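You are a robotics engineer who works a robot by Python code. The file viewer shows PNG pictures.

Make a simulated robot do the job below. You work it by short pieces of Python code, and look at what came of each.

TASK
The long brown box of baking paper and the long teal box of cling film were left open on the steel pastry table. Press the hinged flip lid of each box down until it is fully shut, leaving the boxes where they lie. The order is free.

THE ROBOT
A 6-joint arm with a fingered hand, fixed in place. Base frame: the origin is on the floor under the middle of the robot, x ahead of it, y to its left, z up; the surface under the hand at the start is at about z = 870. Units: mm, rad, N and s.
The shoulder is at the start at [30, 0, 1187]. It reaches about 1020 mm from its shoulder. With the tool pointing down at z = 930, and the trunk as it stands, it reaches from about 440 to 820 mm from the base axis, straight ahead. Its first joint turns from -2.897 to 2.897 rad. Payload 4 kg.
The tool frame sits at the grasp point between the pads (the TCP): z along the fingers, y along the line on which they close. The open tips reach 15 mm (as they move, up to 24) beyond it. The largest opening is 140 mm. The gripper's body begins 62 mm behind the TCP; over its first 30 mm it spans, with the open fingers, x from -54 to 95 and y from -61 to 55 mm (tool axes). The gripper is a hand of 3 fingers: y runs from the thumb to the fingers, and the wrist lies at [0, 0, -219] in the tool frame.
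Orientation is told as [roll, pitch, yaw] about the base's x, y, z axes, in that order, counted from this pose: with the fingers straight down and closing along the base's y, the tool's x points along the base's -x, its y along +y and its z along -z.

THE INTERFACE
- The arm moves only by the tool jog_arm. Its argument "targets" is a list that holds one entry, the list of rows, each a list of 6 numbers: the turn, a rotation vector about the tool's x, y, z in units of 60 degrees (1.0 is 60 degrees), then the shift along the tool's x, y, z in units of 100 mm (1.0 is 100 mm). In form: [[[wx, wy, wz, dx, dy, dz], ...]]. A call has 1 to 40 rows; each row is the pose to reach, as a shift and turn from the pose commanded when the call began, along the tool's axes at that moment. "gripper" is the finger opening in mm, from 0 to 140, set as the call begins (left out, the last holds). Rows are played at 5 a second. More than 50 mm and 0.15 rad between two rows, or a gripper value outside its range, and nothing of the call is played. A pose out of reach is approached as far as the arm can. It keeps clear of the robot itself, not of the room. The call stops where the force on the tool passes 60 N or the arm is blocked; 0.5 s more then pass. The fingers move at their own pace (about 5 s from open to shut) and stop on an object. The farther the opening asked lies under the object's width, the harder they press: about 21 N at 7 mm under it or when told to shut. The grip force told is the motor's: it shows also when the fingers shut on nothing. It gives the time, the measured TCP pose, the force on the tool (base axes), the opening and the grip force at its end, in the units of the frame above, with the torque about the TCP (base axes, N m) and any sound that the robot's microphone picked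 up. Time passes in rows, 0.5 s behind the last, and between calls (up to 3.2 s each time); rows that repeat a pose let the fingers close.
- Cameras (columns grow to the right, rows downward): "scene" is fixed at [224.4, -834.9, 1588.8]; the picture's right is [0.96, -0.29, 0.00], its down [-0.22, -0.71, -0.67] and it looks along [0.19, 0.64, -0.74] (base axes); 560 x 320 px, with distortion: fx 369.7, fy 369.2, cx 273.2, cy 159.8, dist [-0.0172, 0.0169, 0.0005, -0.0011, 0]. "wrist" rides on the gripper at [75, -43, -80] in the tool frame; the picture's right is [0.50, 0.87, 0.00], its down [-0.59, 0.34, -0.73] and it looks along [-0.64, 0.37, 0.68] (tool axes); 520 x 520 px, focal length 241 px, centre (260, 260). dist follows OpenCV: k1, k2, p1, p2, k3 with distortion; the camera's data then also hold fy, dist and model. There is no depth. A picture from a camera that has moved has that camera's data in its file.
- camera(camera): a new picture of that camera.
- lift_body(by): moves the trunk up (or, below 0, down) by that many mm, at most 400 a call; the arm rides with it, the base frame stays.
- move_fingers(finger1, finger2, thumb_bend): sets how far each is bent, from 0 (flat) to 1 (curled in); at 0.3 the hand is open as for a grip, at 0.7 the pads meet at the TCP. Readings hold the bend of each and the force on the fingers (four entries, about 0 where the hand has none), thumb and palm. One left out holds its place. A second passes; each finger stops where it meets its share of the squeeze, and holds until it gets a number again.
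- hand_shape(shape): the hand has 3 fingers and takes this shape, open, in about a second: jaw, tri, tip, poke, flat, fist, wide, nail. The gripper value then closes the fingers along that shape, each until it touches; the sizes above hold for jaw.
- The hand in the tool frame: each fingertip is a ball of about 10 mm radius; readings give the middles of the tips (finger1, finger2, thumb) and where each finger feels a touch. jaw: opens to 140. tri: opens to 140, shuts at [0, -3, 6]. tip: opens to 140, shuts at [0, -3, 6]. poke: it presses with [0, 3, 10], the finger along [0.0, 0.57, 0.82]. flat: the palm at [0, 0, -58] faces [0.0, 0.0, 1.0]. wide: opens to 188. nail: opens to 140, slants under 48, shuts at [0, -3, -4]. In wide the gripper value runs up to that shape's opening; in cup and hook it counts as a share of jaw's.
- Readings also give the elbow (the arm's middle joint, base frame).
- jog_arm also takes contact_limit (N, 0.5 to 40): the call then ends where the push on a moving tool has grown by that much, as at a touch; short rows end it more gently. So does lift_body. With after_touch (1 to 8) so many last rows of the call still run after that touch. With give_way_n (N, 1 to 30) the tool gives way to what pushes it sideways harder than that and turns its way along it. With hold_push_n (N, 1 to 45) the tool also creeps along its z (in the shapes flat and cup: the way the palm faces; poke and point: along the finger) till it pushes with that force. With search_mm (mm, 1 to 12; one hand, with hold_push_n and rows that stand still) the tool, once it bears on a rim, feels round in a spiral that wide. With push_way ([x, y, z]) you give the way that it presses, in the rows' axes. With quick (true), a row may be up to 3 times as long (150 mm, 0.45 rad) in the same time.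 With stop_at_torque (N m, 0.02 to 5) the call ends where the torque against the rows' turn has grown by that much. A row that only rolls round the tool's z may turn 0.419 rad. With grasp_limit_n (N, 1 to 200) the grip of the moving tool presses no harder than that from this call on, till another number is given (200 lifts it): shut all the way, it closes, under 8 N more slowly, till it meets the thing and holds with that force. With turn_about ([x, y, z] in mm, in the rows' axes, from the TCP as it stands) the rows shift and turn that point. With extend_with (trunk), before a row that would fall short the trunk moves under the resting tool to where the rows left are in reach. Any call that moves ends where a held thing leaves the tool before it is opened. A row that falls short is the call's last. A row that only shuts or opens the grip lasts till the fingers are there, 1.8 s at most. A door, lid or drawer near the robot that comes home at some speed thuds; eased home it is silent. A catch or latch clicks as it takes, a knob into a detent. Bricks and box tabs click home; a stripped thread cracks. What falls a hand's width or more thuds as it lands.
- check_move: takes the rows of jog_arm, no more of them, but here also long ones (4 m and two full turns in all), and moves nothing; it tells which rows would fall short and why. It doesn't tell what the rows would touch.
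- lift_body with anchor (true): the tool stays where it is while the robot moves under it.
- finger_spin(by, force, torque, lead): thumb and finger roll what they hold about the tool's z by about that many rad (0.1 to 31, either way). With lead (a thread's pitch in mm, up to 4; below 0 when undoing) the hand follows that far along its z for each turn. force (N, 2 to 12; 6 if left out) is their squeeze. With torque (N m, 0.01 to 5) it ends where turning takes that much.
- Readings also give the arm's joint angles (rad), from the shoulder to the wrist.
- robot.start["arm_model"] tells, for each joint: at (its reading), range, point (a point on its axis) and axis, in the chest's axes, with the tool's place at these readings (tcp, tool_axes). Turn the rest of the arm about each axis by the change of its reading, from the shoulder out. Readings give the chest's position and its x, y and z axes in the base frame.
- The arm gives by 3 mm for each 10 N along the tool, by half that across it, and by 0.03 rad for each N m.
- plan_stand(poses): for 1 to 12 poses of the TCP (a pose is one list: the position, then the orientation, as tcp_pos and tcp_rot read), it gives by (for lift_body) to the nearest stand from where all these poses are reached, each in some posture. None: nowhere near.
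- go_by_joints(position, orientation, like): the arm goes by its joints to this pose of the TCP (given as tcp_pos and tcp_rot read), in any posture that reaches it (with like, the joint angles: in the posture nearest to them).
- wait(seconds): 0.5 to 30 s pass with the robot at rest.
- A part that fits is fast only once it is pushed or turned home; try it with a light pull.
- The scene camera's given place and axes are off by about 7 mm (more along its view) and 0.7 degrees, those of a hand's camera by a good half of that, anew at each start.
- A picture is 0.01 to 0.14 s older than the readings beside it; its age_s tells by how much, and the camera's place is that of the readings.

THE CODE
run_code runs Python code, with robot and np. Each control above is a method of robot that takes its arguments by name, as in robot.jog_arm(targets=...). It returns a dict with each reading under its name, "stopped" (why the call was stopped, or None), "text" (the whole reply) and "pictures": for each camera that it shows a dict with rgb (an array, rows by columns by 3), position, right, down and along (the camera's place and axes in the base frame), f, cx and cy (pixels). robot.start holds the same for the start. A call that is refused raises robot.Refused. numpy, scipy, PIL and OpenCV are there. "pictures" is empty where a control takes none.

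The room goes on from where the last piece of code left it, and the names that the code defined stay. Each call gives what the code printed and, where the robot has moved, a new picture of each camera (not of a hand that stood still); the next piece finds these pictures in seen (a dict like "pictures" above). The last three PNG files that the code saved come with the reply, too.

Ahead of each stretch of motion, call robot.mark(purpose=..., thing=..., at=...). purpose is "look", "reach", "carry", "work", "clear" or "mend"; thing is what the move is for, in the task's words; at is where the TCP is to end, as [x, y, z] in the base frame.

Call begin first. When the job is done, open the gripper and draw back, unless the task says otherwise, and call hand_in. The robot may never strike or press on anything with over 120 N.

Request:
begin()

```text
The code runs in /workdir/runs/start0.
clock: 0.0
tcp_pos: [522.3, -262.7, 1150.9]
tcp_rot: [0.0, 0.0, 0.001]
wrist_force: [0.0, -0.4, 0.1]
torque: [-0.03, 0.01, 0.02]
gripper_width: 140.0
finger_force: 0.1
shape: jaw
bend: [0.3, 0.3, 0.3]
finger forces: [0.1, 0.0, 0.0, 0.1, 0.1, 0.0]
fingertips: [[69.6, 39.8, 7.0], [-69.8, 39.7, 5.8], [-0.2, -79.7, 5.1]]
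joint angles: [0.49, 0.442, 0.0, 2.023, 0.0, 1.571, -2.061]
elbow: [168.3, -74.0, 1514.4]
trunk travel left (down, up): [-187.0, 403.0]
chest position: [-1.5, -0.8, 1186.9]
chest axes: [[1.0, 0.0002, -0.0002], [-0.0002, 1.0, 0.0], [0.0002, 0.0, 1.0]]
at 0 s; pictures: scene, wrist
```

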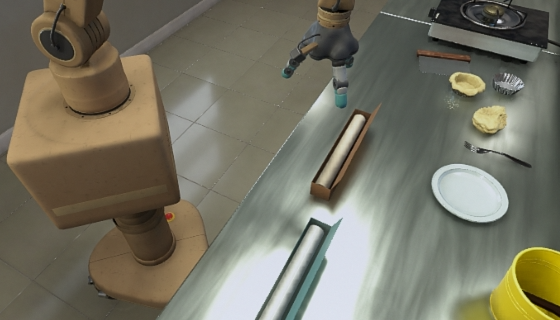

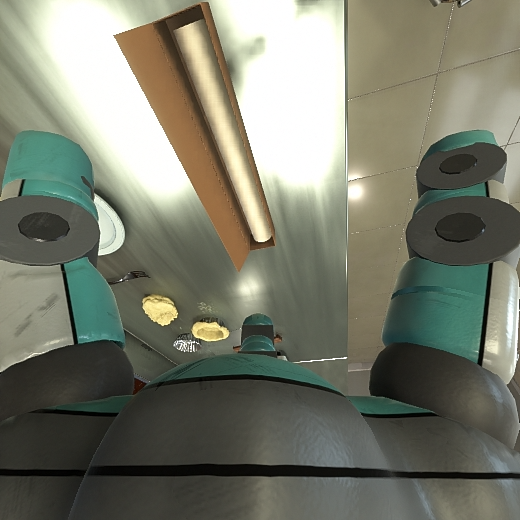

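```python
from PIL import Image
import cv2
S=robot.start
for k,v in S.items():
    if k not in('pictures',): print(k, v)
for c,p in S['pictures'].items():
    print(c,{k:(v if k!='rgb' else v.shape) for k,v in p.items()})
sc=S['pictures']['scene']; w0=S['pictures']['wrist']
Image.fromarray(sc['rgb']).crop((230,80,430,320)).resize((1000,1200),Image.BICUBIC).save('sc.png')
Image.fromarray(w0['rgb']).crop((80,0,360,300)).resize((1120,1200),Image.BICUBIC).save('w.png')
```

```text
stopped None
text clock: 0.0
tcp_pos: [522.3, -262.7, 1150.9]
tcp_rot: [0.0, 0.0, 0.001]
wrist_force: [0.0, -0.4, 0.1]
torque: [-0.03, 0.01, 0.02]
gripper_width: 140.0
finger_force: 0.1
shape: jaw
bend: [0.3, 0.3, 0.3]
finger forces: [0.1, 0.0, 0.0, 0.1, 0.1, 0.0]
fingertips: [[69.6, 39.8, 7.0], [-69.8, 39.7, 5.8], [-0.2, -79.7, 5.1]]
joint angles: [0.49, 0.442, 0.0, 2.023, 0.0, 1.571, -2.061]
elbow: [168.3, -74.0, 1514.4]
trunk travel left (down, up): [-187.0, 403.0]
chest position: [-1.5, -0.8, 1186.9]
chest axes: [[1.0, 0.0002, -0.0002], [-0.0002, 1.0, 0.0], [0.0002, 0.0, 1.0]]
clock 0.0
tcp_pos [522.3, -262.7, 1150.9]
tcp_rot [0.0, 0.0, 0.001]
wrist_force [0.0, -0.4, 0.1]
torque [-0.03, 0.01, 0.02]
gripper_width 140.0
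finger_force 0.1
shape jaw
bend [0.3, 0.3, 0.3]
finger forces [0.1, 0.0, 0.0, 0.1, 0.1, 0.0]
fingertips [[69.6, 39.8, 7.0], [-69.8, 39.7, 5.8], [-0.2, -79.7, 5.1]]
joint angles [0.49, 0.442, 0.0, 2.023, 0.0, 1.571, -2.061]
elbow [168.3, -74.0, 1514.4]
trunk travel left (down, up) [-187.0, 403.0]
chest position [-1.5, -0.8, 1186.9]
chest axes [[1.0, 0.0002, -0.0002], [-0.0002, 1.0, 0.0], [0.0002, 0.0, 1.0]]
arm_model {'at': [0.49061, 0.44192, 0.0, 2.02214, 0.0, 1.5708, -2.06158], 'range': [[-2.86234, 2.86234], [-0.90757, 1.46608], [0.0, 0.0], [0.48869, 2.9147], [-2.86234, 2.86234], [-2.00713, 2.00713], [-3.00197, 3.00197]], 'point': [[29.8, 0.0, -165.4], [29.7, 0.1, 0.3], [70.9, -21.9, 99.0], [167.0, -73.3, 329.3], [433.7, -215.8, 182.8], [521.9, -262.9, 182.9], [521.9, -262.9, 117.9]], 'axis': [[0.0002, 0.0, -1.0], [0.0, 0.0, 0.0], [0.0, 0.0, 0.0], [0.0, 0.0, 0.0], [0.882, -0.4712, 0.0002], [0.4712, 0.882, 0.0], [0.0002, -0.0001, -1.0]], 'slides': [False, False, False, False, False, False, False], 'tcp': [521.9, -262.9, -36.2], 'tool_axes': [[-1.0, -0.0001, -0.0002], [-0.0002, 1.0, -0.0001], [0.0002, -0.0001, -1.0]]}
scene {'position': array([ 224.4, -834.9, 1588.8]), 'right': array([ 0.957 , -0.2902,  0.    ]), 'down': array([-0.2155, -0.7105, -0.6699]), 'along': array([ 0.1944,  0.641 , -0.7425]), 'f': 369.7, 'cx': 273.2, 'cy': 159.8, 'fy': 369.2, 'dist': array([-0.0172,  0.0169,  0.0005, -0.0011,  0.    ]), 'model': 'radial', 'age_s': 0.043, 'rgb': (320, 560, 3)}
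wrist {'position': array([ 448.3, -308.2, 1230.7]), 'right': array([-5.004e-01,  8.659e-01,  6.000e-04]), 'down': array([0.588 , 0.3393, 0.7343]), 'along': array([ 0.6356,  0.3678, -0.6788]), 'f': 240.6, 'cx': 260.0, 'cy': 260.0, 'age_s': 0.036, 'rgb': (520, 520, 3)}
at 0 s; pictures: sc.png, w.png
```

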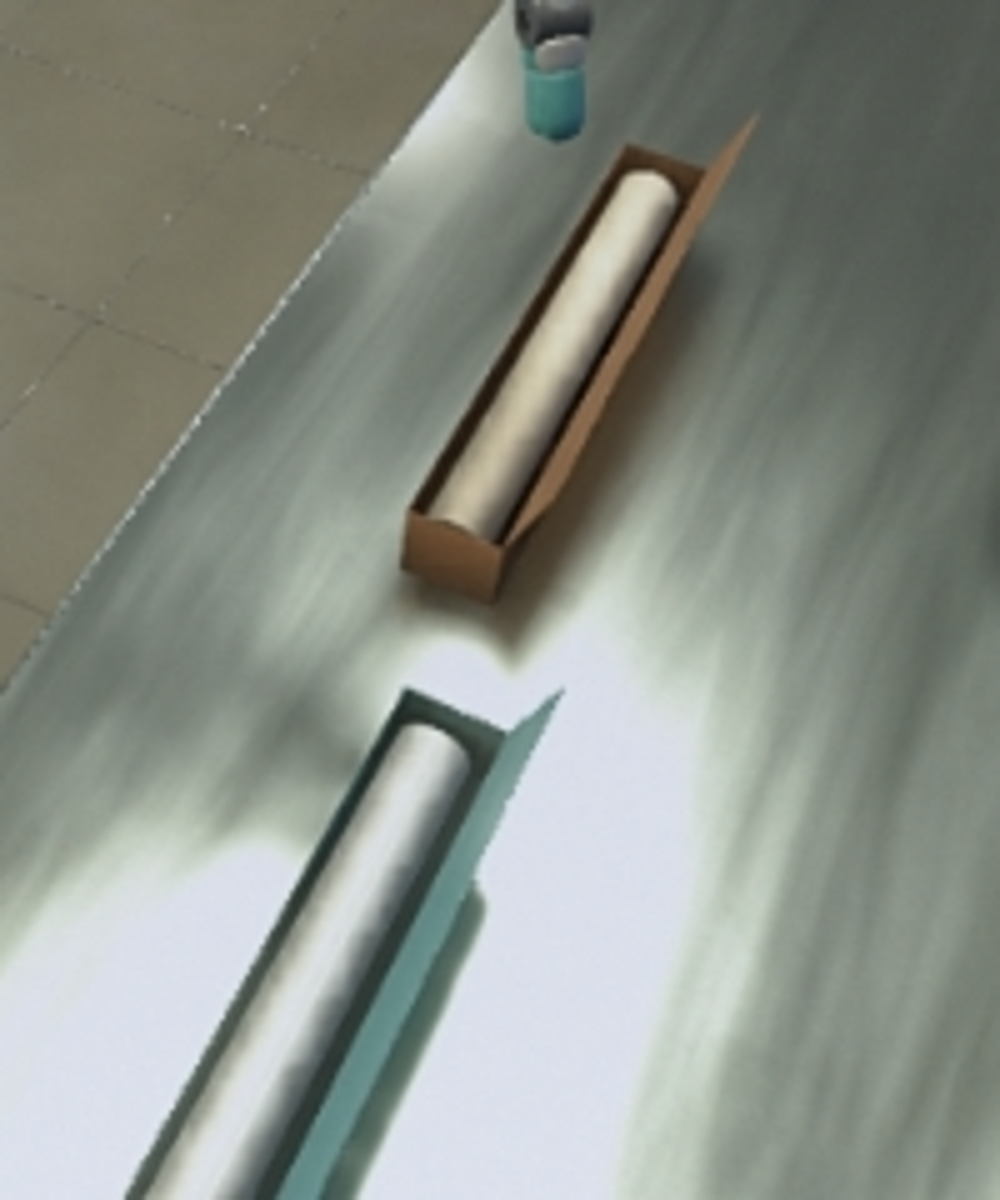

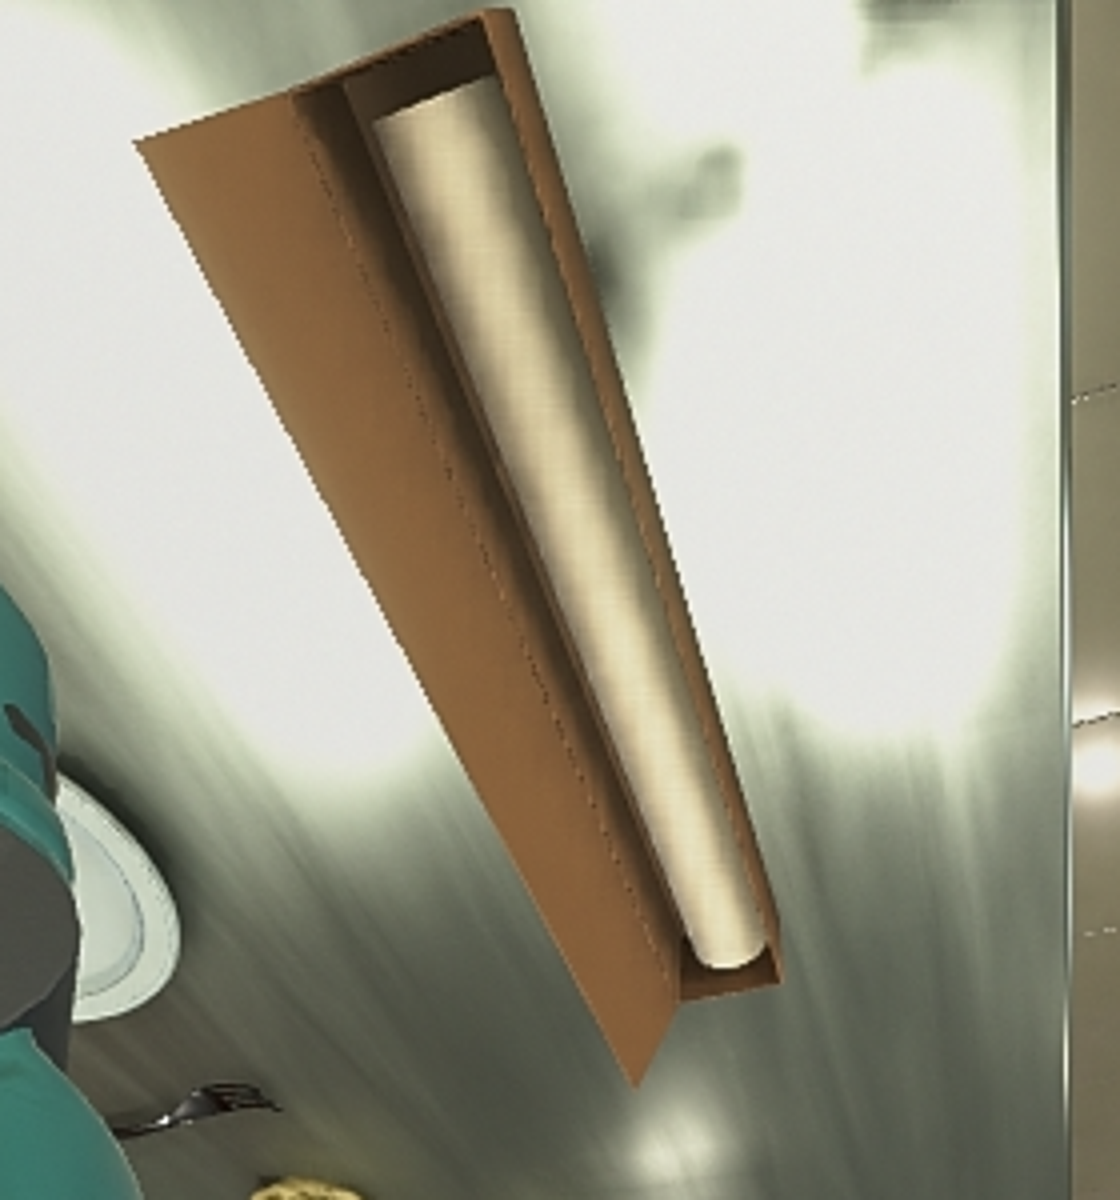

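```python
def ray(c,u,v):
    fy=c.get('fy',c['f'])
    if 'dist' in c:
        K=np.array([[c['f'],0,c['cx']],[0,fy,c['cy']],[0,0,1]])
        x,y=cv2.undistortPoints(np.array([[[u,v]]],float),K,np.array(c['dist'],float))[0,0]
    else: x,y=(u-c['cx'])/c['f'],(v-c['cy'])/fy
    d=x*c['right']+y*c['down']+c['along']
    return np.array(c['position'],float),d/np.linalg.norm(d)
def proj(c,P):
    q=np.asarray(P,float)-c['position']
    x,y,z=q@c['right'],q@c['down'],q@c['along']
    x=x/z;y=y/z
    if 'dist' in c:
        k1,k2,p1,p2,k3=c['dist'];r2=x*x+y*y;g=1+k1*r2+k2*r2*r2
        x,y=x*g+2*p1*x*y+p2*(r2+2*x*x),y*g+p1*(r2+2*y*y)+2*p2*x*y
    return np.stack([c['cx']+c['f']*x,c['cy']+c.get('fy',c['f'])*y],-1)
def tri(rs):
    A=np.zeros((3,3));b=np.zeros(3)
    for o,d in rs:
        M=np.eye(3)-np.outer(d,d);A+=M;b+=M@o
    P=np.linalg.solve(A,b)
    return P,[np.linalg.norm(np.cross(P-o,d)) for o,d in rs]
def onz(c,u,v,z):
    o,d=ray(c,u,v);return o+d*(z-o[2])/d[2]
s=lambda x,y:(230+x/5-.5,80+y/5-.5)
w=lambda x,y:(80+x/4-.5,y/4-.5)
pts={'nf':((408,511),(483,10)),'nh':((503,545),(290,92)),'nl':((555,497),(133,142)),'ff':((627,145),(783,984)),'fh':((705,170),(680,1002)),'fl':((759,113),(637,1092)),'nfb':((402,568),(514,10))}
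np.set_printoptions(precision=1,suppress=True)
for k,(a,b) in pts.items():
    print(k,*tri([ray(sc,*s(*a)),ray(w0,*w(*b))]))
print(onz(sc,*s(402,568),870),onz(sc,*s(495,603),870))
for z in (915,920,925):
    print(z,onz(sc,*s(406,687),z),onz(sc,*s(507,733),z),onz(sc,*s(125,1198),z),onz(sc,*s(278,1198),z))
```

```text
nf [ 469.4 -350.7  921.5] [np.float64(6.406394148642916), np.float64(6.40639414864276)]
nh [ 502.6 -383.7  925.7] [np.float64(6.569923381330047), np.float64(6.569923381330058)]
nl [ 515.5 -397.1  972.4] [np.float64(6.803410461370834), np.float64(6.80341046137076)]
ff [ 673.3 -146.6  933.3] [np.float64(7.091214548122887), np.float64(7.091214548122757)]
fh [ 702.3 -180.6  936.1] [np.float64(6.762411027848359), np.float64(6.762411027847916)]
fl [ 716.7 -191.8  980.9] [np.float64(6.061238038216956), np.float64(6.061238038216995)]
nfb [ 469.8 -350.4  877. ] [np.float64(6.111455532238665), np.float64(6.111455532238644)]
[ 466.1 -344.3  870. ] [ 501.3 -376.7  870. ]
915 [ 430.  -435.5  915. ] [ 462.8 -469.5  915. ] [ 259.  -607.4  915. ] [ 310.8 -623.1  915. ]
920 [ 428.5 -438.4  920. ] [ 461.  -472.2  920. ] [ 258.7 -609.1  920. ] [ 310.1 -624.7  920. ]
925 [ 427.  -441.4  925. ] [ 459.2 -474.9  925. ] [ 258.4 -610.8  925. ] [ 309.5 -626.3  925. ]
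at 0 s; pictures: none, as the robot has not moved
```

```python
from scipy.spatial.transform import Rotation as Rot
R0=np.diag([-1.,1,-1])
def Rt(rpy): return Rot.from_euler('xyz',rpy).as_matrix()@R0
def avgpic(name,n=6):
    ps=[robot.camera(camera=name)['pictures'][name] for i in range(n)]
    c=dict(ps[-1]);c['rgb']=np.mean([p['rgb'] for p in ps],0).astype(np.uint8);return c
sc=avgpic('scene');w0=avgpic('wrist')
print(w0['position'],w0['along']*1000)
def show(c,box,k,name,marks=(),lines=()):
    im=np.array(Image.fromarray(c['rgb']).crop(box).resize(((box[2]-box[0])*k,(box[3]-box[1])*k),Image.BICUBIC))
    T=lambda P:tuple(int(round(x)) for x in (proj(c,P)+.5-np.array(box[:2]))*k)
    for P,r in marks:
        z=(np.array(P)-c['position'])@c['along']
        cv2.circle(im,T(P),max(2,int(r*c['f']/z*k)),(255,0,0),1,cv2.LINE_AA)
    for A,B in lines: cv2.line(im,T(A),T(B),(255,0,255),1,cv2.LINE_AA)
    Image.fromarray(im).save(name)
tips=[np.array(S['tcp_pos'])+Rt(S['tcp_rot'])@np.array(t) for t in S['fingertips']]
print(tips,[proj(sc,t) for t in tips])
show(sc,(270,0,400,130),8,'a.png',[(t,10) for t in tips])
show(sc,(240,170,370,320),8,'b.png')
show(w0,(0,0,520,520),2,'c.png',[(t,10) for t in tips])
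```

```text
[ 448.3 -308.2 1230.7] [ 635.6  367.8 -678.8]
[array([ 452.7, -223. , 1143.9]), array([ 592.1, -222.9, 1145.1]), array([ 522.6, -342.4, 1145.8])] [array([292.8,  70.4]), array([354.2,  59.2]), array([348. ,  98.2])]
at 0 s; pictures: a.png, b.png, c.png
```

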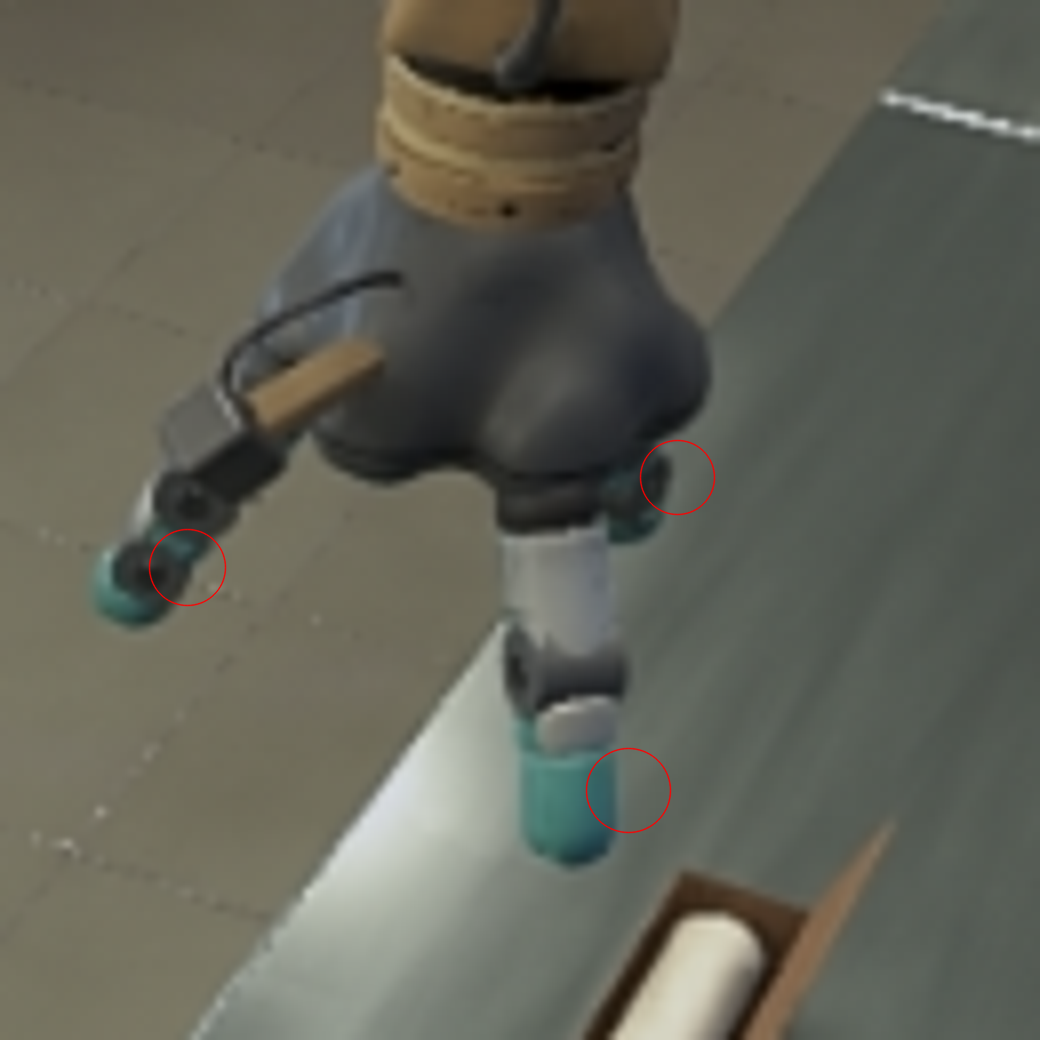

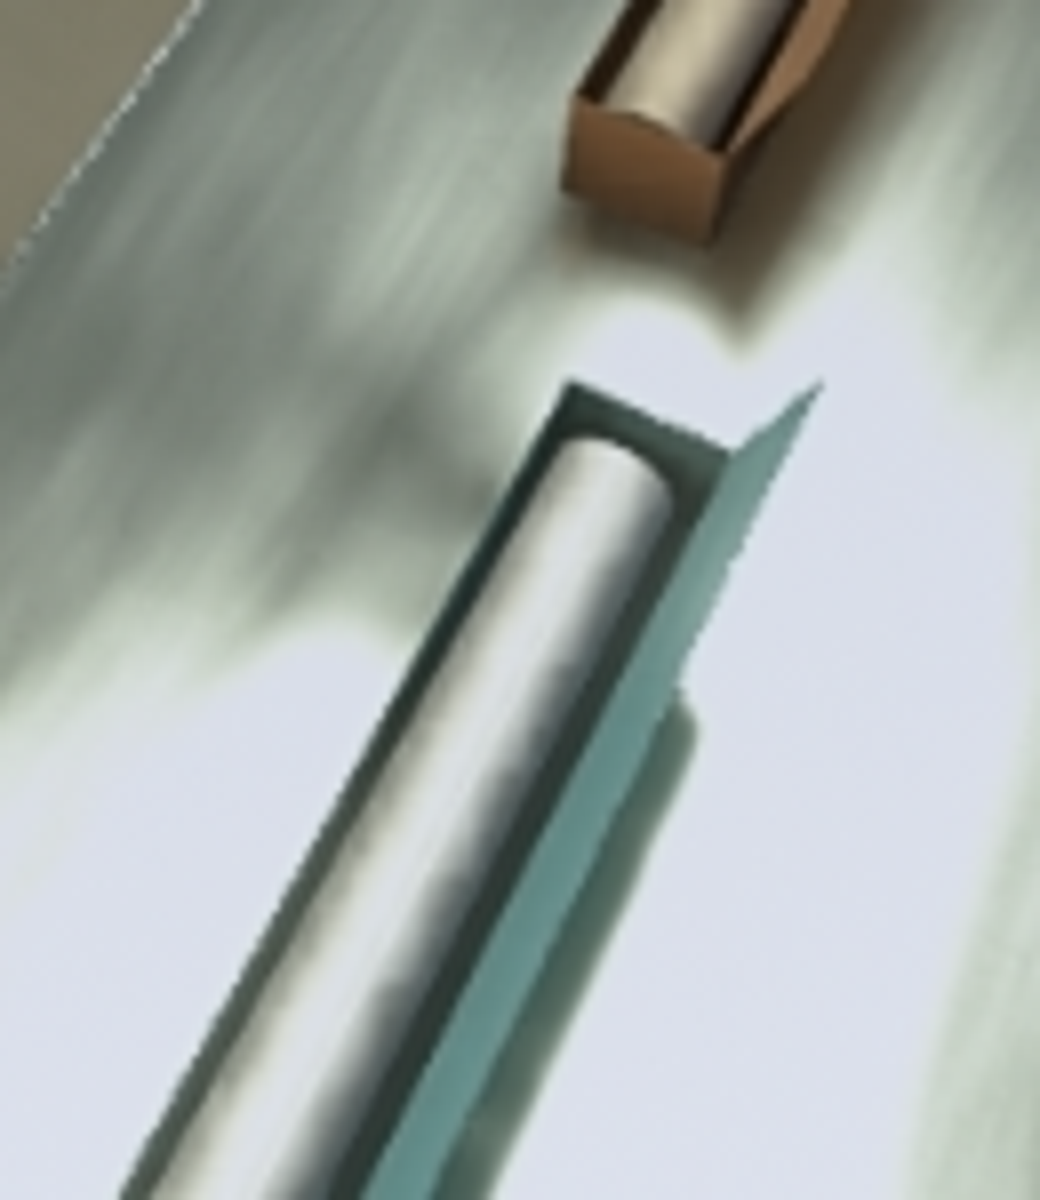

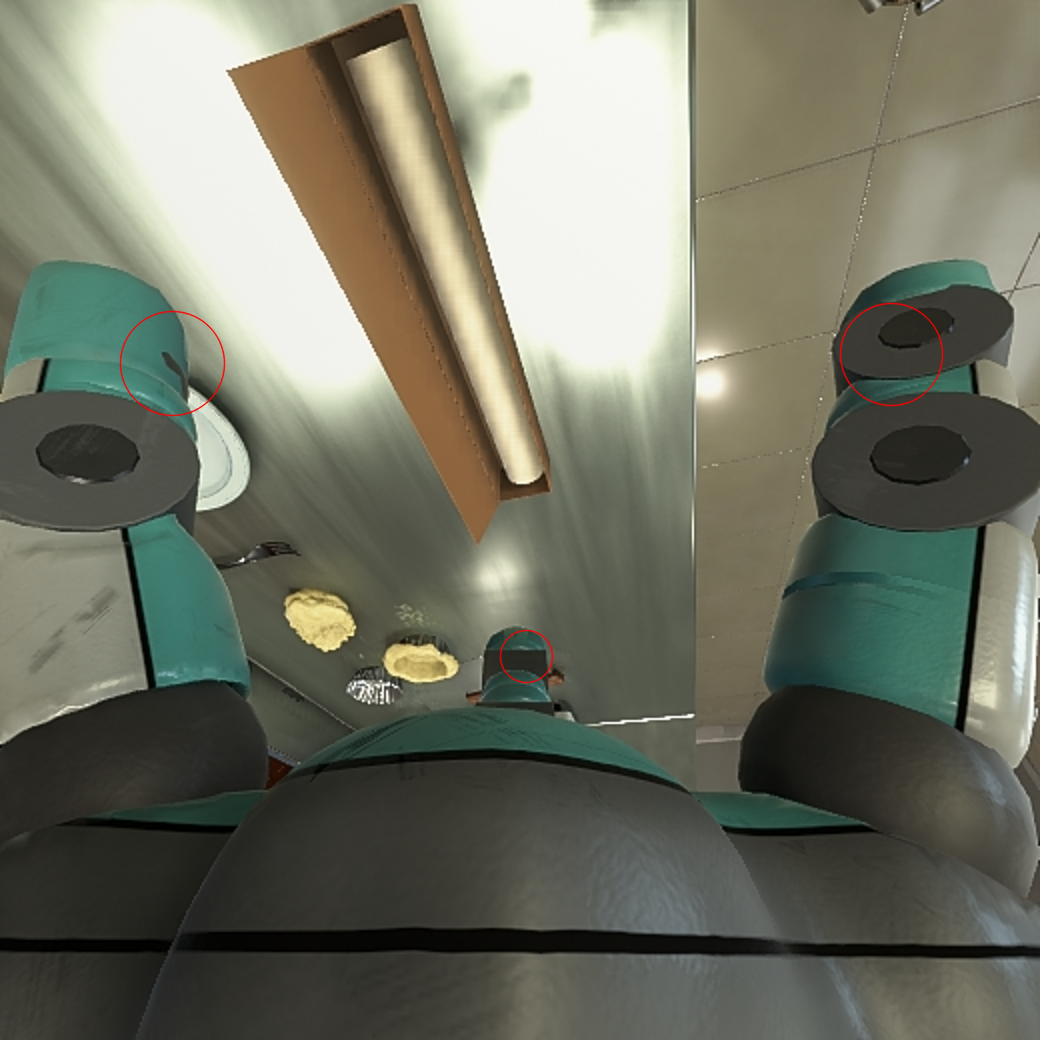

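```python
from scipy.optimize import least_squares
def adj(c,p):
    A=np.stack([c['right'],c['down'],c['along']],1)
    B=A@Rot.from_rotvec(p[3:6]).as_matrix()
    d=dict(c);d['position']=c['position']+A@p[:3];d['right'],d['down'],d['along']=B.T;return d
def boxpts(b):
    x,y,z,a,L,W,H,th,Ll=b   # hinge middle, direction
    u=np.array([np.cos(a),np.sin(a),0]);f=np.array([-np.sin(a),np.cos(a),0]);Z=np.array([0,0,1.])
    h=np.array([x,y,z]);o={}
    for n,sg in(('n',-1),('f',1)):
        e=h+sg*u*L/2
        o[n+'h']=e;o[n+'f']=e+f*W;o[n+'l']=e+Ll*(f*np.cos(th)+Z*np.sin(th));o[n+'fb']=e+f*W-Z*H;o[n+'hb']=e-Z*H
    return o
a8=lambda x,y:np.array([270+x/8-.5,y/8-.5]); b8=lambda x,y:np.array([240+x/8-.5,170+y/8-.5])
obsS={'nf':b8(572,96),'nh':b8(724,154),'nl':b8(808,78),'ff':a8(682,871),'fh':a8(810,912),'fl':a8(895,820),'nfb':b8(561,190),'nhb':b8(711,246)}
obsW={k:np.array(w(*v[1])) for k,v in pts.items()}
tcp0=np.array(S['tcp_pos']);Rs=Rt(S['tcp_rot'])
def tipsvis(dr,dz):
    return [tcp0+Rs@np.array([t[0]*(1+dr/80),t[1]*(1+dr/80),6+dz]) for t in([69.5,40],[-69.5,40],[0,-80])]
def lined(c,A,B,p):
    a,b=proj(c,A),proj(c,B);d=(b-a)/np.linalg.norm(b-a);q=p-a;return d[0]*q[1]-d[1]*q[0]
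def res0(p):
    cs=adj(sc,p[:6]);cw=adj(w0,p[6:12]);B=boxpts(p[12:21]);r=[]
    r+=list(p[:3]/[4,4,7])+list(p[3:6]/.008)+list(p[6:9]/2.5)+list(p[9:12]/.005)
    for k,v in obsS.items(): r+=list((proj(cs,B[k])-v)/.5)
    for k,v in obsW.items(): r+=list((proj(cw,B[k])-v)/.6)
    T=tipsvis(p[21],p[22]);r+=[p[21]/6,p[22]/3]
    for t,v in zip(T,[a8(135,585),a8(624,503),a8(570,820)]): r+=list((proj(cs,t)-v)/.8)
    for t,v,sg in zip(T,[(460,167),(47,167),(257,326)],[8,8,2]): r+=list((proj(cw,t)-v)/sg)
    r.append(lined(cs,tcp0+[0,0,100],tcp0+[0,0,200],a8(511,130))/.7)
    r.append((B['nfb'][2]-870)/4)
    return np.array(r)
p0=np.r_[np.zeros(12),600,-280,925,.78,290,47,47,1.9,48,0,0]
f=least_squares(res0,p0,x_scale='jac');P=f.x
np.set_printoptions(precision=3,suppress=True)
sd=np.sqrt(np.diag(np.linalg.inv(f.jac.T@f.jac)))
print(P[:6],P[6:12],P[12:21],P[21:],sd[12:21],f.cost,f.fun,sep='\n')
cs=adj(sc,P[:6])
for z in(915,920,925):
    q=[onz(cs,*b8(*v),z) for v in[(569,378),(732,452),(117,1198),(360,1198)]]
    print(z,q,np.linalg.norm(q[0]-q[1]),np.degrees(np.arctan2(*(q[0]-q[2])[1::-1])),np.degrees(np.arctan2(*(q[1]-q[3])[1::-1])))
```

```text
[  7.402 -27.692 -12.526  -0.039   0.001   0.019]
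[-33.236 -36.548  -9.57   -0.027   0.011   0.029]
[ 588.323 -316.736  946.688    0.764  269.681   41.552   48.405    1.934
   45.938]
[-23.553  -1.269]
[2.043 1.801 2.777 0.004 2.54  0.614 1.695 0.017 0.949]
1856.5770773535658
[  1.851  -6.923  -1.789  -4.901   0.067   2.345 -13.294 -14.619  -3.828
  -5.384   2.233   5.802   3.624   0.405  -0.126   0.117  -2.487   1.466
   0.826   2.296  -1.179   2.132  -3.601   4.326   3.46    1.407  -1.328
   1.366   2.031   0.583  -0.55   -0.922  -0.084   3.286  -0.591   1.543
  -0.141   2.491   0.278   3.479   1.122  -3.698  -3.925  -0.423  15.277
  -3.415  -7.131  -1.759  -4.674 -15.018  -2.377  13.986  32.757  23.023
 -13.999 -20.177   1.3     7.071]
915 [array([ 433.279, -446.201,  915.   ]), array([ 466.451, -481.237,  915.   ]), array([ 256.971, -615.423,  915.   ]), array([ 309.573, -632.463,  915.   ])] 48.24790424834498 43.82518248166305 43.94920600356427
920 [array([ 431.866, -448.904,  920.   ]), array([ 464.801, -483.69 ,  920.   ]), array([ 256.815, -616.92 ,  920.   ]), array([ 309.042, -633.838,  920.   ])] 47.90408748034041 43.82518248166304 43.94920600356428
925 [array([ 430.453, -451.606,  925.   ]), array([ 463.152, -486.142,  925.   ]), array([ 256.659, -618.416,  925.   ]), array([ 308.511, -635.213,  925.   ])] 47.56027071233579 43.82518248166305 43.949206003564285
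at 0 s; pictures: none, as the robot has not moved
```

```python
def res0(p):
    cs=adj(sc,p[:6]);cw=adj(w0,p[6:12]);B=boxpts(p[12:21]);r=[]
    r+=list(p[:3]/[4,4,7])+list(p[3:6]/.008)+list(p[6:9]/2.5)+list(p[9:12]/.005)
    for k,v in obsS.items(): r+=list((proj(cs,B[k])-v)/.5)
    for k,v in obsW.items(): r+=list((proj(cw,B[k])-v)/.6)
    T=tipsvis(p[21],p[22]);r+=[p[21]/6,p[22]/3]
    for t,v in zip(T,[a8(135,585),a8(624,503),a8(570,820)]): r+=list((proj(cs,t)-v)/.8)
    for t,v,sg in zip(T,[(460,167),(257,326),(47,167)],[8,2,8]): r+=list((proj(cw,t)-v)/sg)
    r.append(lined(cs,tcp0+[0,0,100],tcp0+[0,0,200],a8(511,130))/.7)
    r.append((B['nfb'][2]-870)/4)
    return np.array(r)
f=least_squares(res0,p0,x_scale='jac');P=f.x
sd=np.sqrt(np.diag(np.linalg.inv(f.jac.T@f.jac)))
print(P[:6],P[6:12],P[12:21],P[21:],sd[12:21],f.cost,f.fun,sep='\n')
cs=adj(sc,P[:6])
for z in(915,920,925):
    q=[onz(cs,*b8(*v),z) for v in[(569,378),(732,452),(117,1198),(360,1198)]]
    print(z,q,np.linalg.norm(q[0]-q[1]),np.degrees(np.arctan2(*(q[0]-q[2])[1::-1])),np.degrees(np.arctan2(*(q[1]-q[3])[1::-1])))
```

```text
[  5.214   1.011 -11.34    0.005   0.008  -0.003]
[ 3.541  1.831  5.32  -0.003 -0.001  0.001]
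[ 621.683 -272.209  918.294    0.786  306.784   48.285   44.824    1.942
   51.742]
[ 2.037 -0.144]
[1.951 1.725 2.796 0.004 2.672 0.678 1.645 0.017 1.011]
12.684132595538975
[ 1.303  0.253 -1.62   0.687  1.038 -0.334  1.416  0.733  2.128 -0.556
 -0.188  0.197  0.252  0.122  0.325  0.919  0.445 -0.559 -0.311 -0.575
  0.219 -0.304 -0.521 -0.223 -0.068 -0.339 -0.964  0.767  0.098  0.45
  0.036 -0.228  0.42   0.12   0.226 -0.341  0.014  0.478 -0.988 -0.193
 -0.397 -0.385  0.34  -0.048 -0.074  0.228  0.573 -0.165  0.81   0.099
 -0.58  -0.286  0.772  0.657  1.488 -0.112  0.09   0.868]
915 [array([ 443.65 , -436.849,  915.   ]), array([ 477.18 , -471.688,  915.   ]), array([ 268.375, -612.093,  915.   ]), array([ 320.461, -627.985,  915.   ])] 48.3523856874188 44.995055079986216 44.92289044336813
920 [array([ 442.06 , -439.839,  920.   ]), array([ 475.344, -474.422,  920.   ]), array([ 268.072, -613.798,  920.   ]), array([ 319.775, -629.573,  920.   ])] 47.99765821091028 44.99505507998622 44.92289044336815
925 [array([ 440.471, -442.829,  925.   ]), array([ 473.508, -477.156,  925.   ]), array([ 267.768, -615.502,  925.   ]), array([ 319.089, -631.161,  925.   ])] 47.642930734401595 44.99505507998623 44.922890443368146
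at 0 s; pictures: none, as the robot has not moved
```

```python
Bb=P[12:21].copy();Pc=P[:12].copy()
U=np.array([1,1,0])/2**.5;F=np.array([-1,1,0])/2**.5;Z=np.array([0,0,1.])
Hb=Bb[:3].copy()
hover=Hb-42*F+75*Z
robot.mark(purpose='reach',thing='lid of the long brown box of baking paper',at=[float(x) for x in hover])
r=robot.hand_shape(shape='poke');print(r['text'])
```

```text
clock: 1.6
tcp_pos: [522.3, -262.8, 1150.9]
tcp_rot: [0.0, 0.0, 0.001]
wrist_force: [-0.2, -0.2, -0.6]
torque: [0.04, -0.01, -0.01]
gripper_width: 0.0
finger_force: 0.0
shape: poke
bend: [0.74, 0.74, 0.8]
finger forces: [0.0, 0.1, 0.0, 0.0, 0.1, 0.0]
fingertips: [[28.7, 16.1, -15.2], [-29.1, 16.3, -14.7], [0.5, -3.0, 1.2]]
joint angles: [0.49, 0.442, 0.0, 2.023, 0.0, 1.571, -2.061]
elbow: [168.3, -74.0, 1514.4]
trunk travel left (down, up): [-187.0, 403.0]
chest position: [-1.5, -0.8, 1186.9]
chest axes: [[1.0, 0.0, -0.0002], [0.0, 1.0, 0.0], [0.0002, 0.0, 1.0]]
at 2 s; pictures: scene, wrist
```

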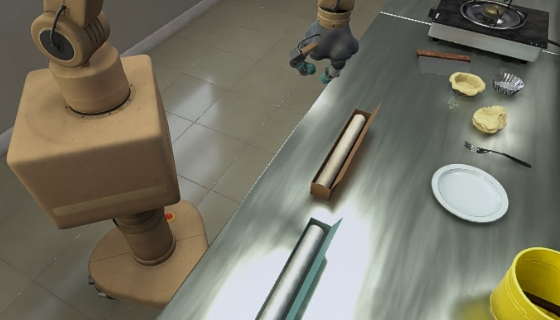

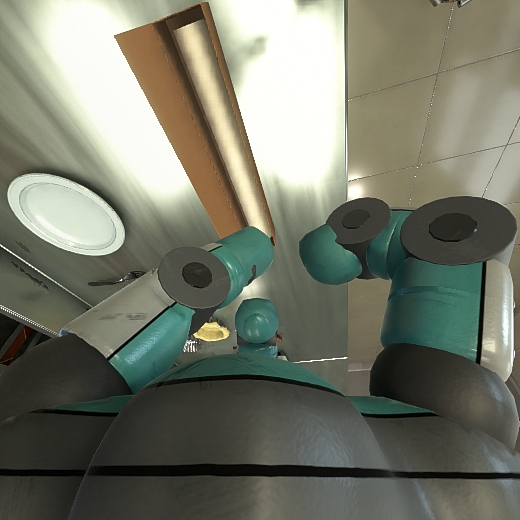

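```python
w1=avgpic('wrist',3);cw1=adj(w1,Pc[6:12])
show(cw1,(130,170,520,370),3,'a.png',[(tcp0+Rs@np.array(t),10) for t in r['fingertips']])
def inplane(u,v,n,off):
    o,d=ray(cw1,u,v);o=Rs.T@(o-tcp0);d=Rs.T@d;n=np.array(n);t=(off-o@n)/(d@n);return o+t*d-off*n
print('thumb knuckle',inplane(196,275,[1,0,0],11),'tip',inplane(248,252,[1,0,0],0))
n1=[.5,-.866,0]
print('f1 dip',inplane(358,218,n1,10),'pip',inplane(455,227,n1,11),'tip',inplane(328,254,n1,0))
def Rgoal(yaw,tilt): return Rot.from_rotvec(U*np.radians(tilt)).as_matrix()@Rot.from_euler('z',np.radians(yaw)).as_matrix()@R0
print(Rgoal(20,25)[:,2],Rgoal(20,25)[:,2]@F)
cur=[tcp0.copy(),Rs.copy()]
def rows(poses,base=None):
    p,R=base or cur
    return [[ [float(x) for x in np.r_[Rot.from_matrix(R.T@Rg).as_rotvec()/(np.pi/3),R.T@(pg-p)/100]] for pg,Rg in poses]]
Ht=np.array([476,-473.5,918])-U*152
for yaw,tilt in[(15,20),(15,25),(20,25),(15,30)]:
    ps=[(Hb-45*F+70*Z,Rgoal(yaw,tilt)),(Hb-45*F+38*Z,Rgoal(yaw,tilt)),(Hb+40*F+5*Z,Rgoal(yaw,5)),(Hb+40*F+90*Z,Rgoal(yaw,5)),(Ht-45*F+80*Z,Rgoal(yaw,tilt)),(Ht-45*F+38*Z,Rgoal(yaw,tilt)),(Ht+40*F+5*Z,Rgoal(yaw,5))]
    print(yaw,tilt,robot.check_move(targets=rows(ps))['text'])
```

```text
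thumb knuckle [  0.    -28.006 -30.353] tip [ 0.    -5.102  0.235]
f1 dip [ 39.293  22.686 -12.06 ] pip [ 56.413  32.57  -29.838] tip [ 27.064  15.626 -13.767]
[-0.299  0.299 -0.906] 0.42261826174069933
15 20 every row is in reach
fingertips at the last pose, as now bent (base frame): [[309.0, -546.0, 940.0], [365.0, -531.0, 938.0], [341.0, -556.0, 922.0]]
15 25 would fall short: row 5, 6 (row 5: joint 2, 5 at its end (1 is at the shoulder); short by 13.0 mm and 0.017 rad; another posture of the arm reaches the last pose; with extend_with the robot looks for a place from which the rows are in reach)
fingertips at the last pose, as now bent (base frame): [[309.0, -546.0, 940.0], [365.0, -531.0, 938.0], [341.0, -556.0, 922.0]]
20 25 would fall short: row 5, 6 (row 5: joint 2, 5 at its end (1 is at the shoulder); short by 13.0 mm and 0.017 rad; another posture of the arm reaches the last pose; with extend_with the robot looks for a place from which the rows are in reach)
fingertips at the last pose, as now bent (base frame): [[308.0, -549.0, 940.0], [363.0, -529.0, 938.0], [341.0, -556.0, 922.0]]
15 30 would fall short: row 1, 2, 5, 6 (row 1: joint 5 at its end (1 is at the shoulder); short by 11.0 mm and 0.07 rad; another posture of the arm reaches the last pose; with extend_with the robot looks for a place from which the rows are in reach)
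fingertips at the last pose, as now bent (base frame): [[309.0, -546.0, 940.0], [365.0, -531.0, 938.0], [341.0, -556.0, 922.0]]
at 2 s; pictures: scene, wrist, a.png
```

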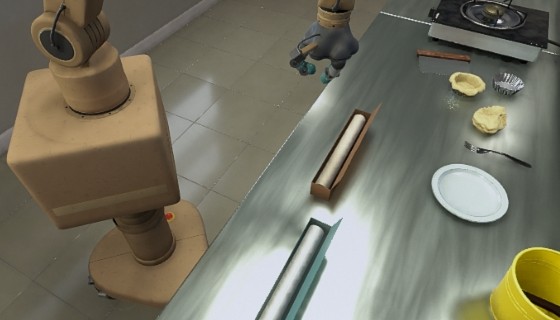

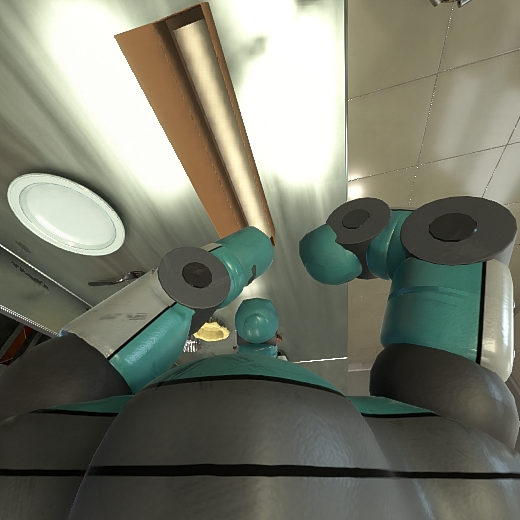

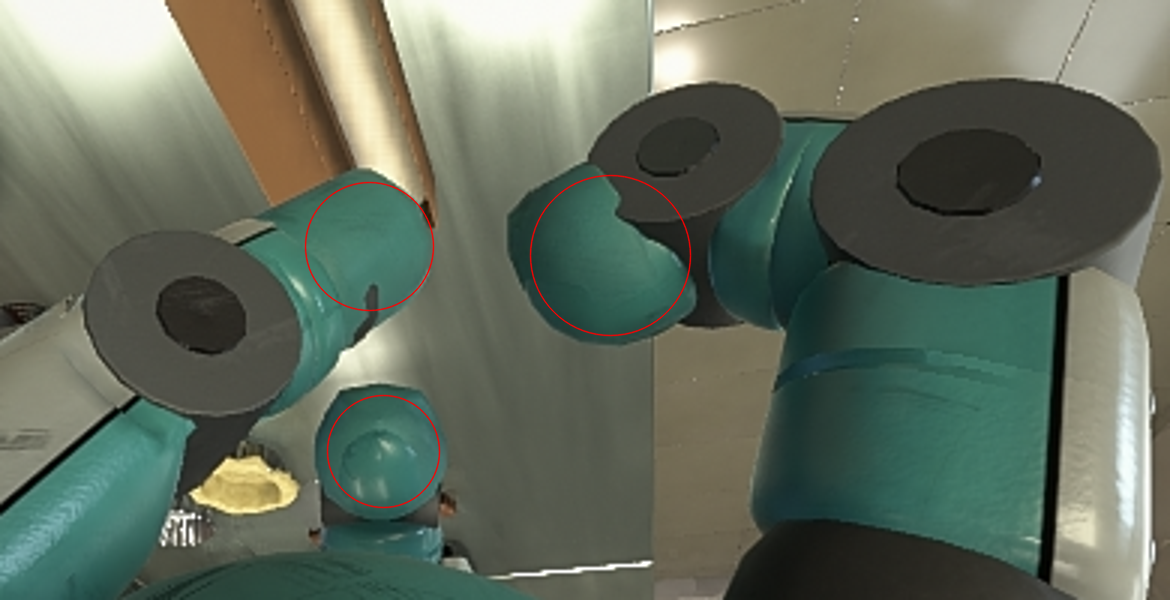

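```python
from scipy.spatial.transform import Slerp
TIP=np.array([0.3,-3,1.2])
def tcp_for(tip,R): return tip-R@TIP
def go(poses,**k):
    global r
    r=robot.jog_arm(targets=rows(poses),**k);print(r['text'])
    if r['stopped'] is None and not k.get('hold_push_n'): cur[:]=[poses[-1][0].copy(),poses[-1][1].copy()]
    else: cur[:]=[np.array(r['tcp_pos']),Rt(r['tcp_rot'])]
    return r
def glide(ctrl,R1,n):
    from math import comb
    C=[cur[0]]+list(ctrl);m=len(C)-1
    tt=np.linspace(0,1,400);B=sum(comb(m,i)*((1-tt)**(m-i)*tt**i)[:,None]*C[i] for i in range(m+1))
    L=np.r_[0,np.cumsum(np.linalg.norm(np.diff(B,axis=0),axis=1))];L/=L[-1]
    sl=Slerp([0,1],Rot.from_matrix([cur[1],R1]));out=[]
    for i in range(1,n+1):
        t=i/n;e=t*t*(3-2*t)
        out.append((np.array([np.interp(e,L,B[:,j]) for j in range(3)]),sl(e).as_matrix()))
    return out
YAW=18
R1=Rgoal(YAW,20);goal=tcp_for(Hb-47*F+72*Z,R1)
robot.mark(purpose='reach',thing='lid of the long brown box of baking paper',at=[float(x) for x in goal])
go(glide([goal+70*Z+15*F-15*U,goal],R1,9));
```

```text
clock: 3.9
tcp_pos: [653.1, -304.7, 991.0]
tcp_rot: [0.314, 0.16, 0.341]
wrist_force: [0.7, 0.8, -0.1]
torque: [-0.01, 0.02, -0.01]
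gripper_width: 0.0
finger_force: 0.1
shape: poke
bend: [0.74, 0.74, 0.7]
finger forces: [0.1, 0.0, 0.1, 0.1, 0.0, 0.0]
fingertips: [[30.2, 18.1, -18.2], [-29.9, 17.8, -17.7], [0.5, -3.0, 1.2]]
joint angles: [0.485, 1.251, 0.0, 1.885, 0.105, 1.906, -2.354]
elbow: [335.2, -158.7, 1301.4]
joints allow a turn about the tool's z of: [5.236, -0.524]
trunk travel left (down, up): [-187.0, 403.0]
chest position: [-1.5, -0.8, 1187.0]
chest axes: [[1.0, 0.0, -0.0002], [0.0, 1.0, 0.0], [0.0002, 0.0, 1.0]]
at 4 s; pictures: scene, wrist
```

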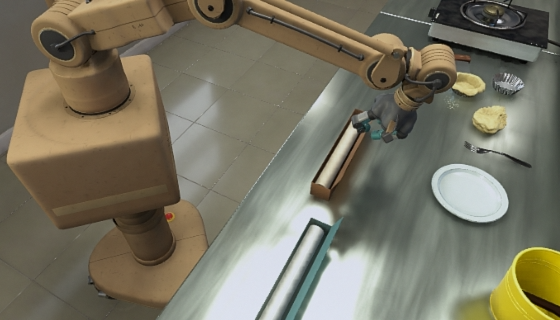

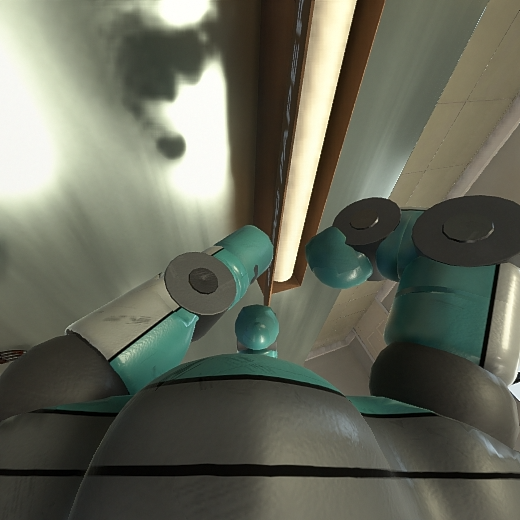

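```python
w2=avgpic('wrist',4);s2=avgpic('scene',4);r2=r
def edges(b):
    B=boxpts(b);return [(B[a],B[c]) for a,c in[('nh','fh'),('nf','ff'),('nl','fl'),('fh','ff'),('fh','fl'),('nh','nf'),('nh','nl'),('nhb','fhb')]]
def show(c,box,k,name,marks=(),lines=(),gain=1):
    rgb=(255*(c['rgb']/255.)**(1/gain)).astype(np.uint8)
    im=np.array(Image.fromarray(rgb).crop(box).resize(((box[2]-box[0])*k,(box[3]-box[1])*k),Image.BICUBIC))
    T=lambda P:tuple(int(round(x)) for x in (proj(c,P)+.5-np.array(box[:2]))*k)
    dep=lambda P:(np.array(P)-c['position'])@c['along']
    for P,r in marks: cv2.circle(im,T(P),max(2,int(r*c['f']/dep(P)*k)),(255,0,0),1,cv2.LINE_AA)
    for A,B in lines:
        for t in np.linspace(0,1,int(np.linalg.norm(A-B)/6)+2):
            Q=A+(B-A)*t
            if dep(Q)>15: cv2.circle(im,T(Q),1,(255,0,255),-1)
    Image.fromarray(im).save(name)
def tipsb(r): return [(np.array(r['tcp_pos'])+Rt(r['tcp_rot'])@np.array(t),10) for t in r['fingertips']]
show(adj(w2,Pc[6:]),(190,0,430,330),4,'a.png',tipsb(r),edges(Bb),1.6)
show(adj(s2,Pc[:6]),(300,70,440,210),7,'b.png',tipsb(r),edges(Bb),1.3)
```

```text
at 4 s; pictures: a.png, b.png
```

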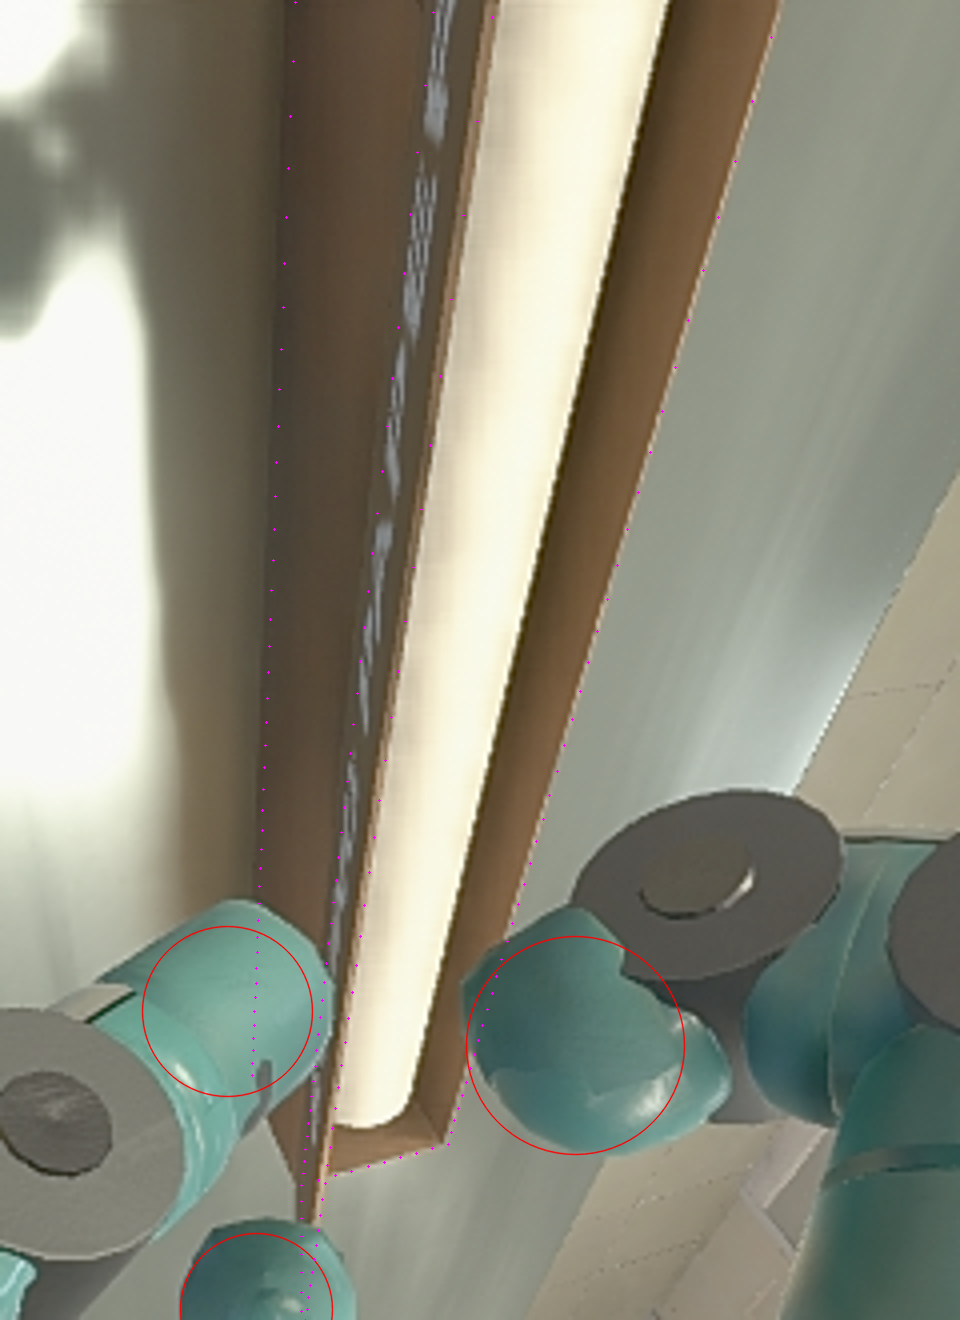

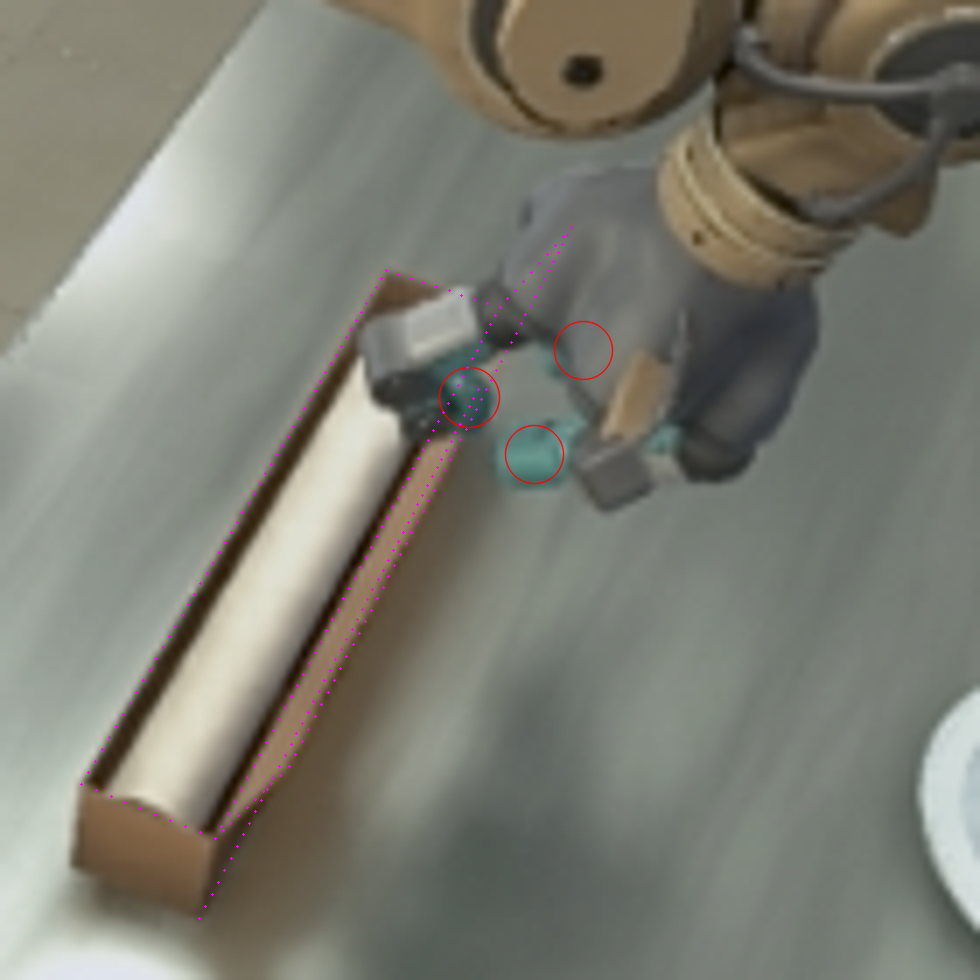

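```python
def arc(th,rad,off=11.5):
    t=np.radians(th);return (rad*np.cos(t)-off*np.sin(t),rad*np.sin(t)+off*np.cos(t))
def pose(H,fz,tilt):
    R=Rgoal(YAW,tilt);return (tcp_for(H+fz[0]*F+fz[1]*Z,R),R)
sweep=[((-47,66),20),((-46,56),20),((-42,46),20),((-35,40),20),(arc(111,45),20),(arc(101,44),20),(arc(91,43),19),(arc(81,42),18),(arc(71,41),17),(arc(63,41),16)]
ps=[pose(Hb,*q) for q in sweep]
robot.mark(purpose='work',thing='lid of the long brown box of baking paper',at=[float(x) for x in ps[-1][0]])
go(ps)
b=Bb.copy();b[7]=np.radians(63)
show(adj(r['pictures']['wrist'],Pc[6:]),(130,0,430,330),3,'a.png',tipsb(r),edges(b),1.6)
show(adj(r['pictures']['scene'],Pc[:6]),(290,70,430,210),7,'b.png',tipsb(r),edges(b),1.3)
```

```text
clock: 6.4
tcp_pos: [615.2, -264.5, 962.0]
tcp_rot: [0.252, 0.125, 0.333]
wrist_force: [-0.4, 0.5, 0.0]
torque: [0.06, -0.01, 0.0]
gripper_width: 0.0
finger_force: 0.1
shape: poke
bend: [0.74, 0.74, 0.7]
finger forces: [0.1, 0.0, 0.0, 0.0, 0.0, 0.0]
fingertips: [[30.2, 18.1, -18.2], [-29.9, 17.8, -17.7], [0.5, -3.0, 1.2]]
joint angles: [0.454, 1.075, 0.0, 2.164, 0.094, 1.834, -2.328]
elbow: [318.5, -140.2, 1362.1]
joints allow a turn about the tool's z of: [5.236, -0.698]
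trunk travel left (down, up): [-187.0, 403.0]
chest position: [-1.3, -1.0, 1186.9]
chest axes: [[1.0, 0.0, -0.0004], [0.0, 1.0, 0.0002], [0.0004, -0.0002, 1.0]]
Traceback (most recent call last):
  File "code10", line 11, in <module>
    show(adj(r['pictures']['wrist'],Pc[6:]),(130,0,430,330),3,'a.png',tipsb(r),edges(b),1.6)
             ~~~~~~~~~~~~~^^^^^^^^^
KeyError: 'wrist'
at 6 s; pictures: scene, wrist
```

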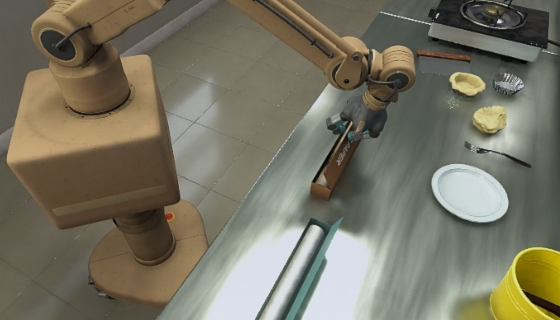

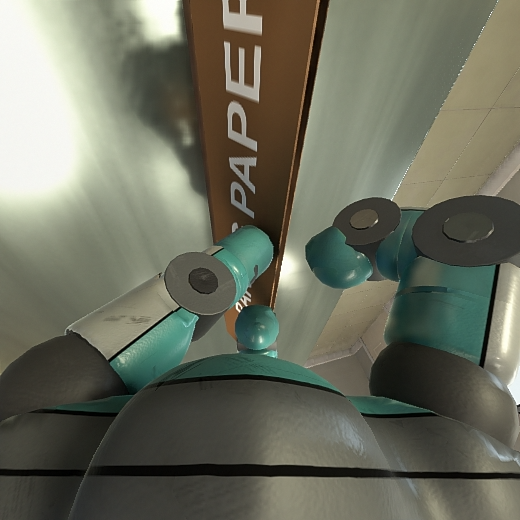

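```python
w3=seen['wrist'];s3=seen['scene']
show(adj(w3,Pc[6:]),(130,0,430,360),3,'a.png',tipsb(r),edges(b),1.6)
show(adj(s3,Pc[:6]),(290,70,430,210),7,'b.png',tipsb(r),edges(b),1.3)
```

```text
at 6 s; pictures: a.png, b.png
```

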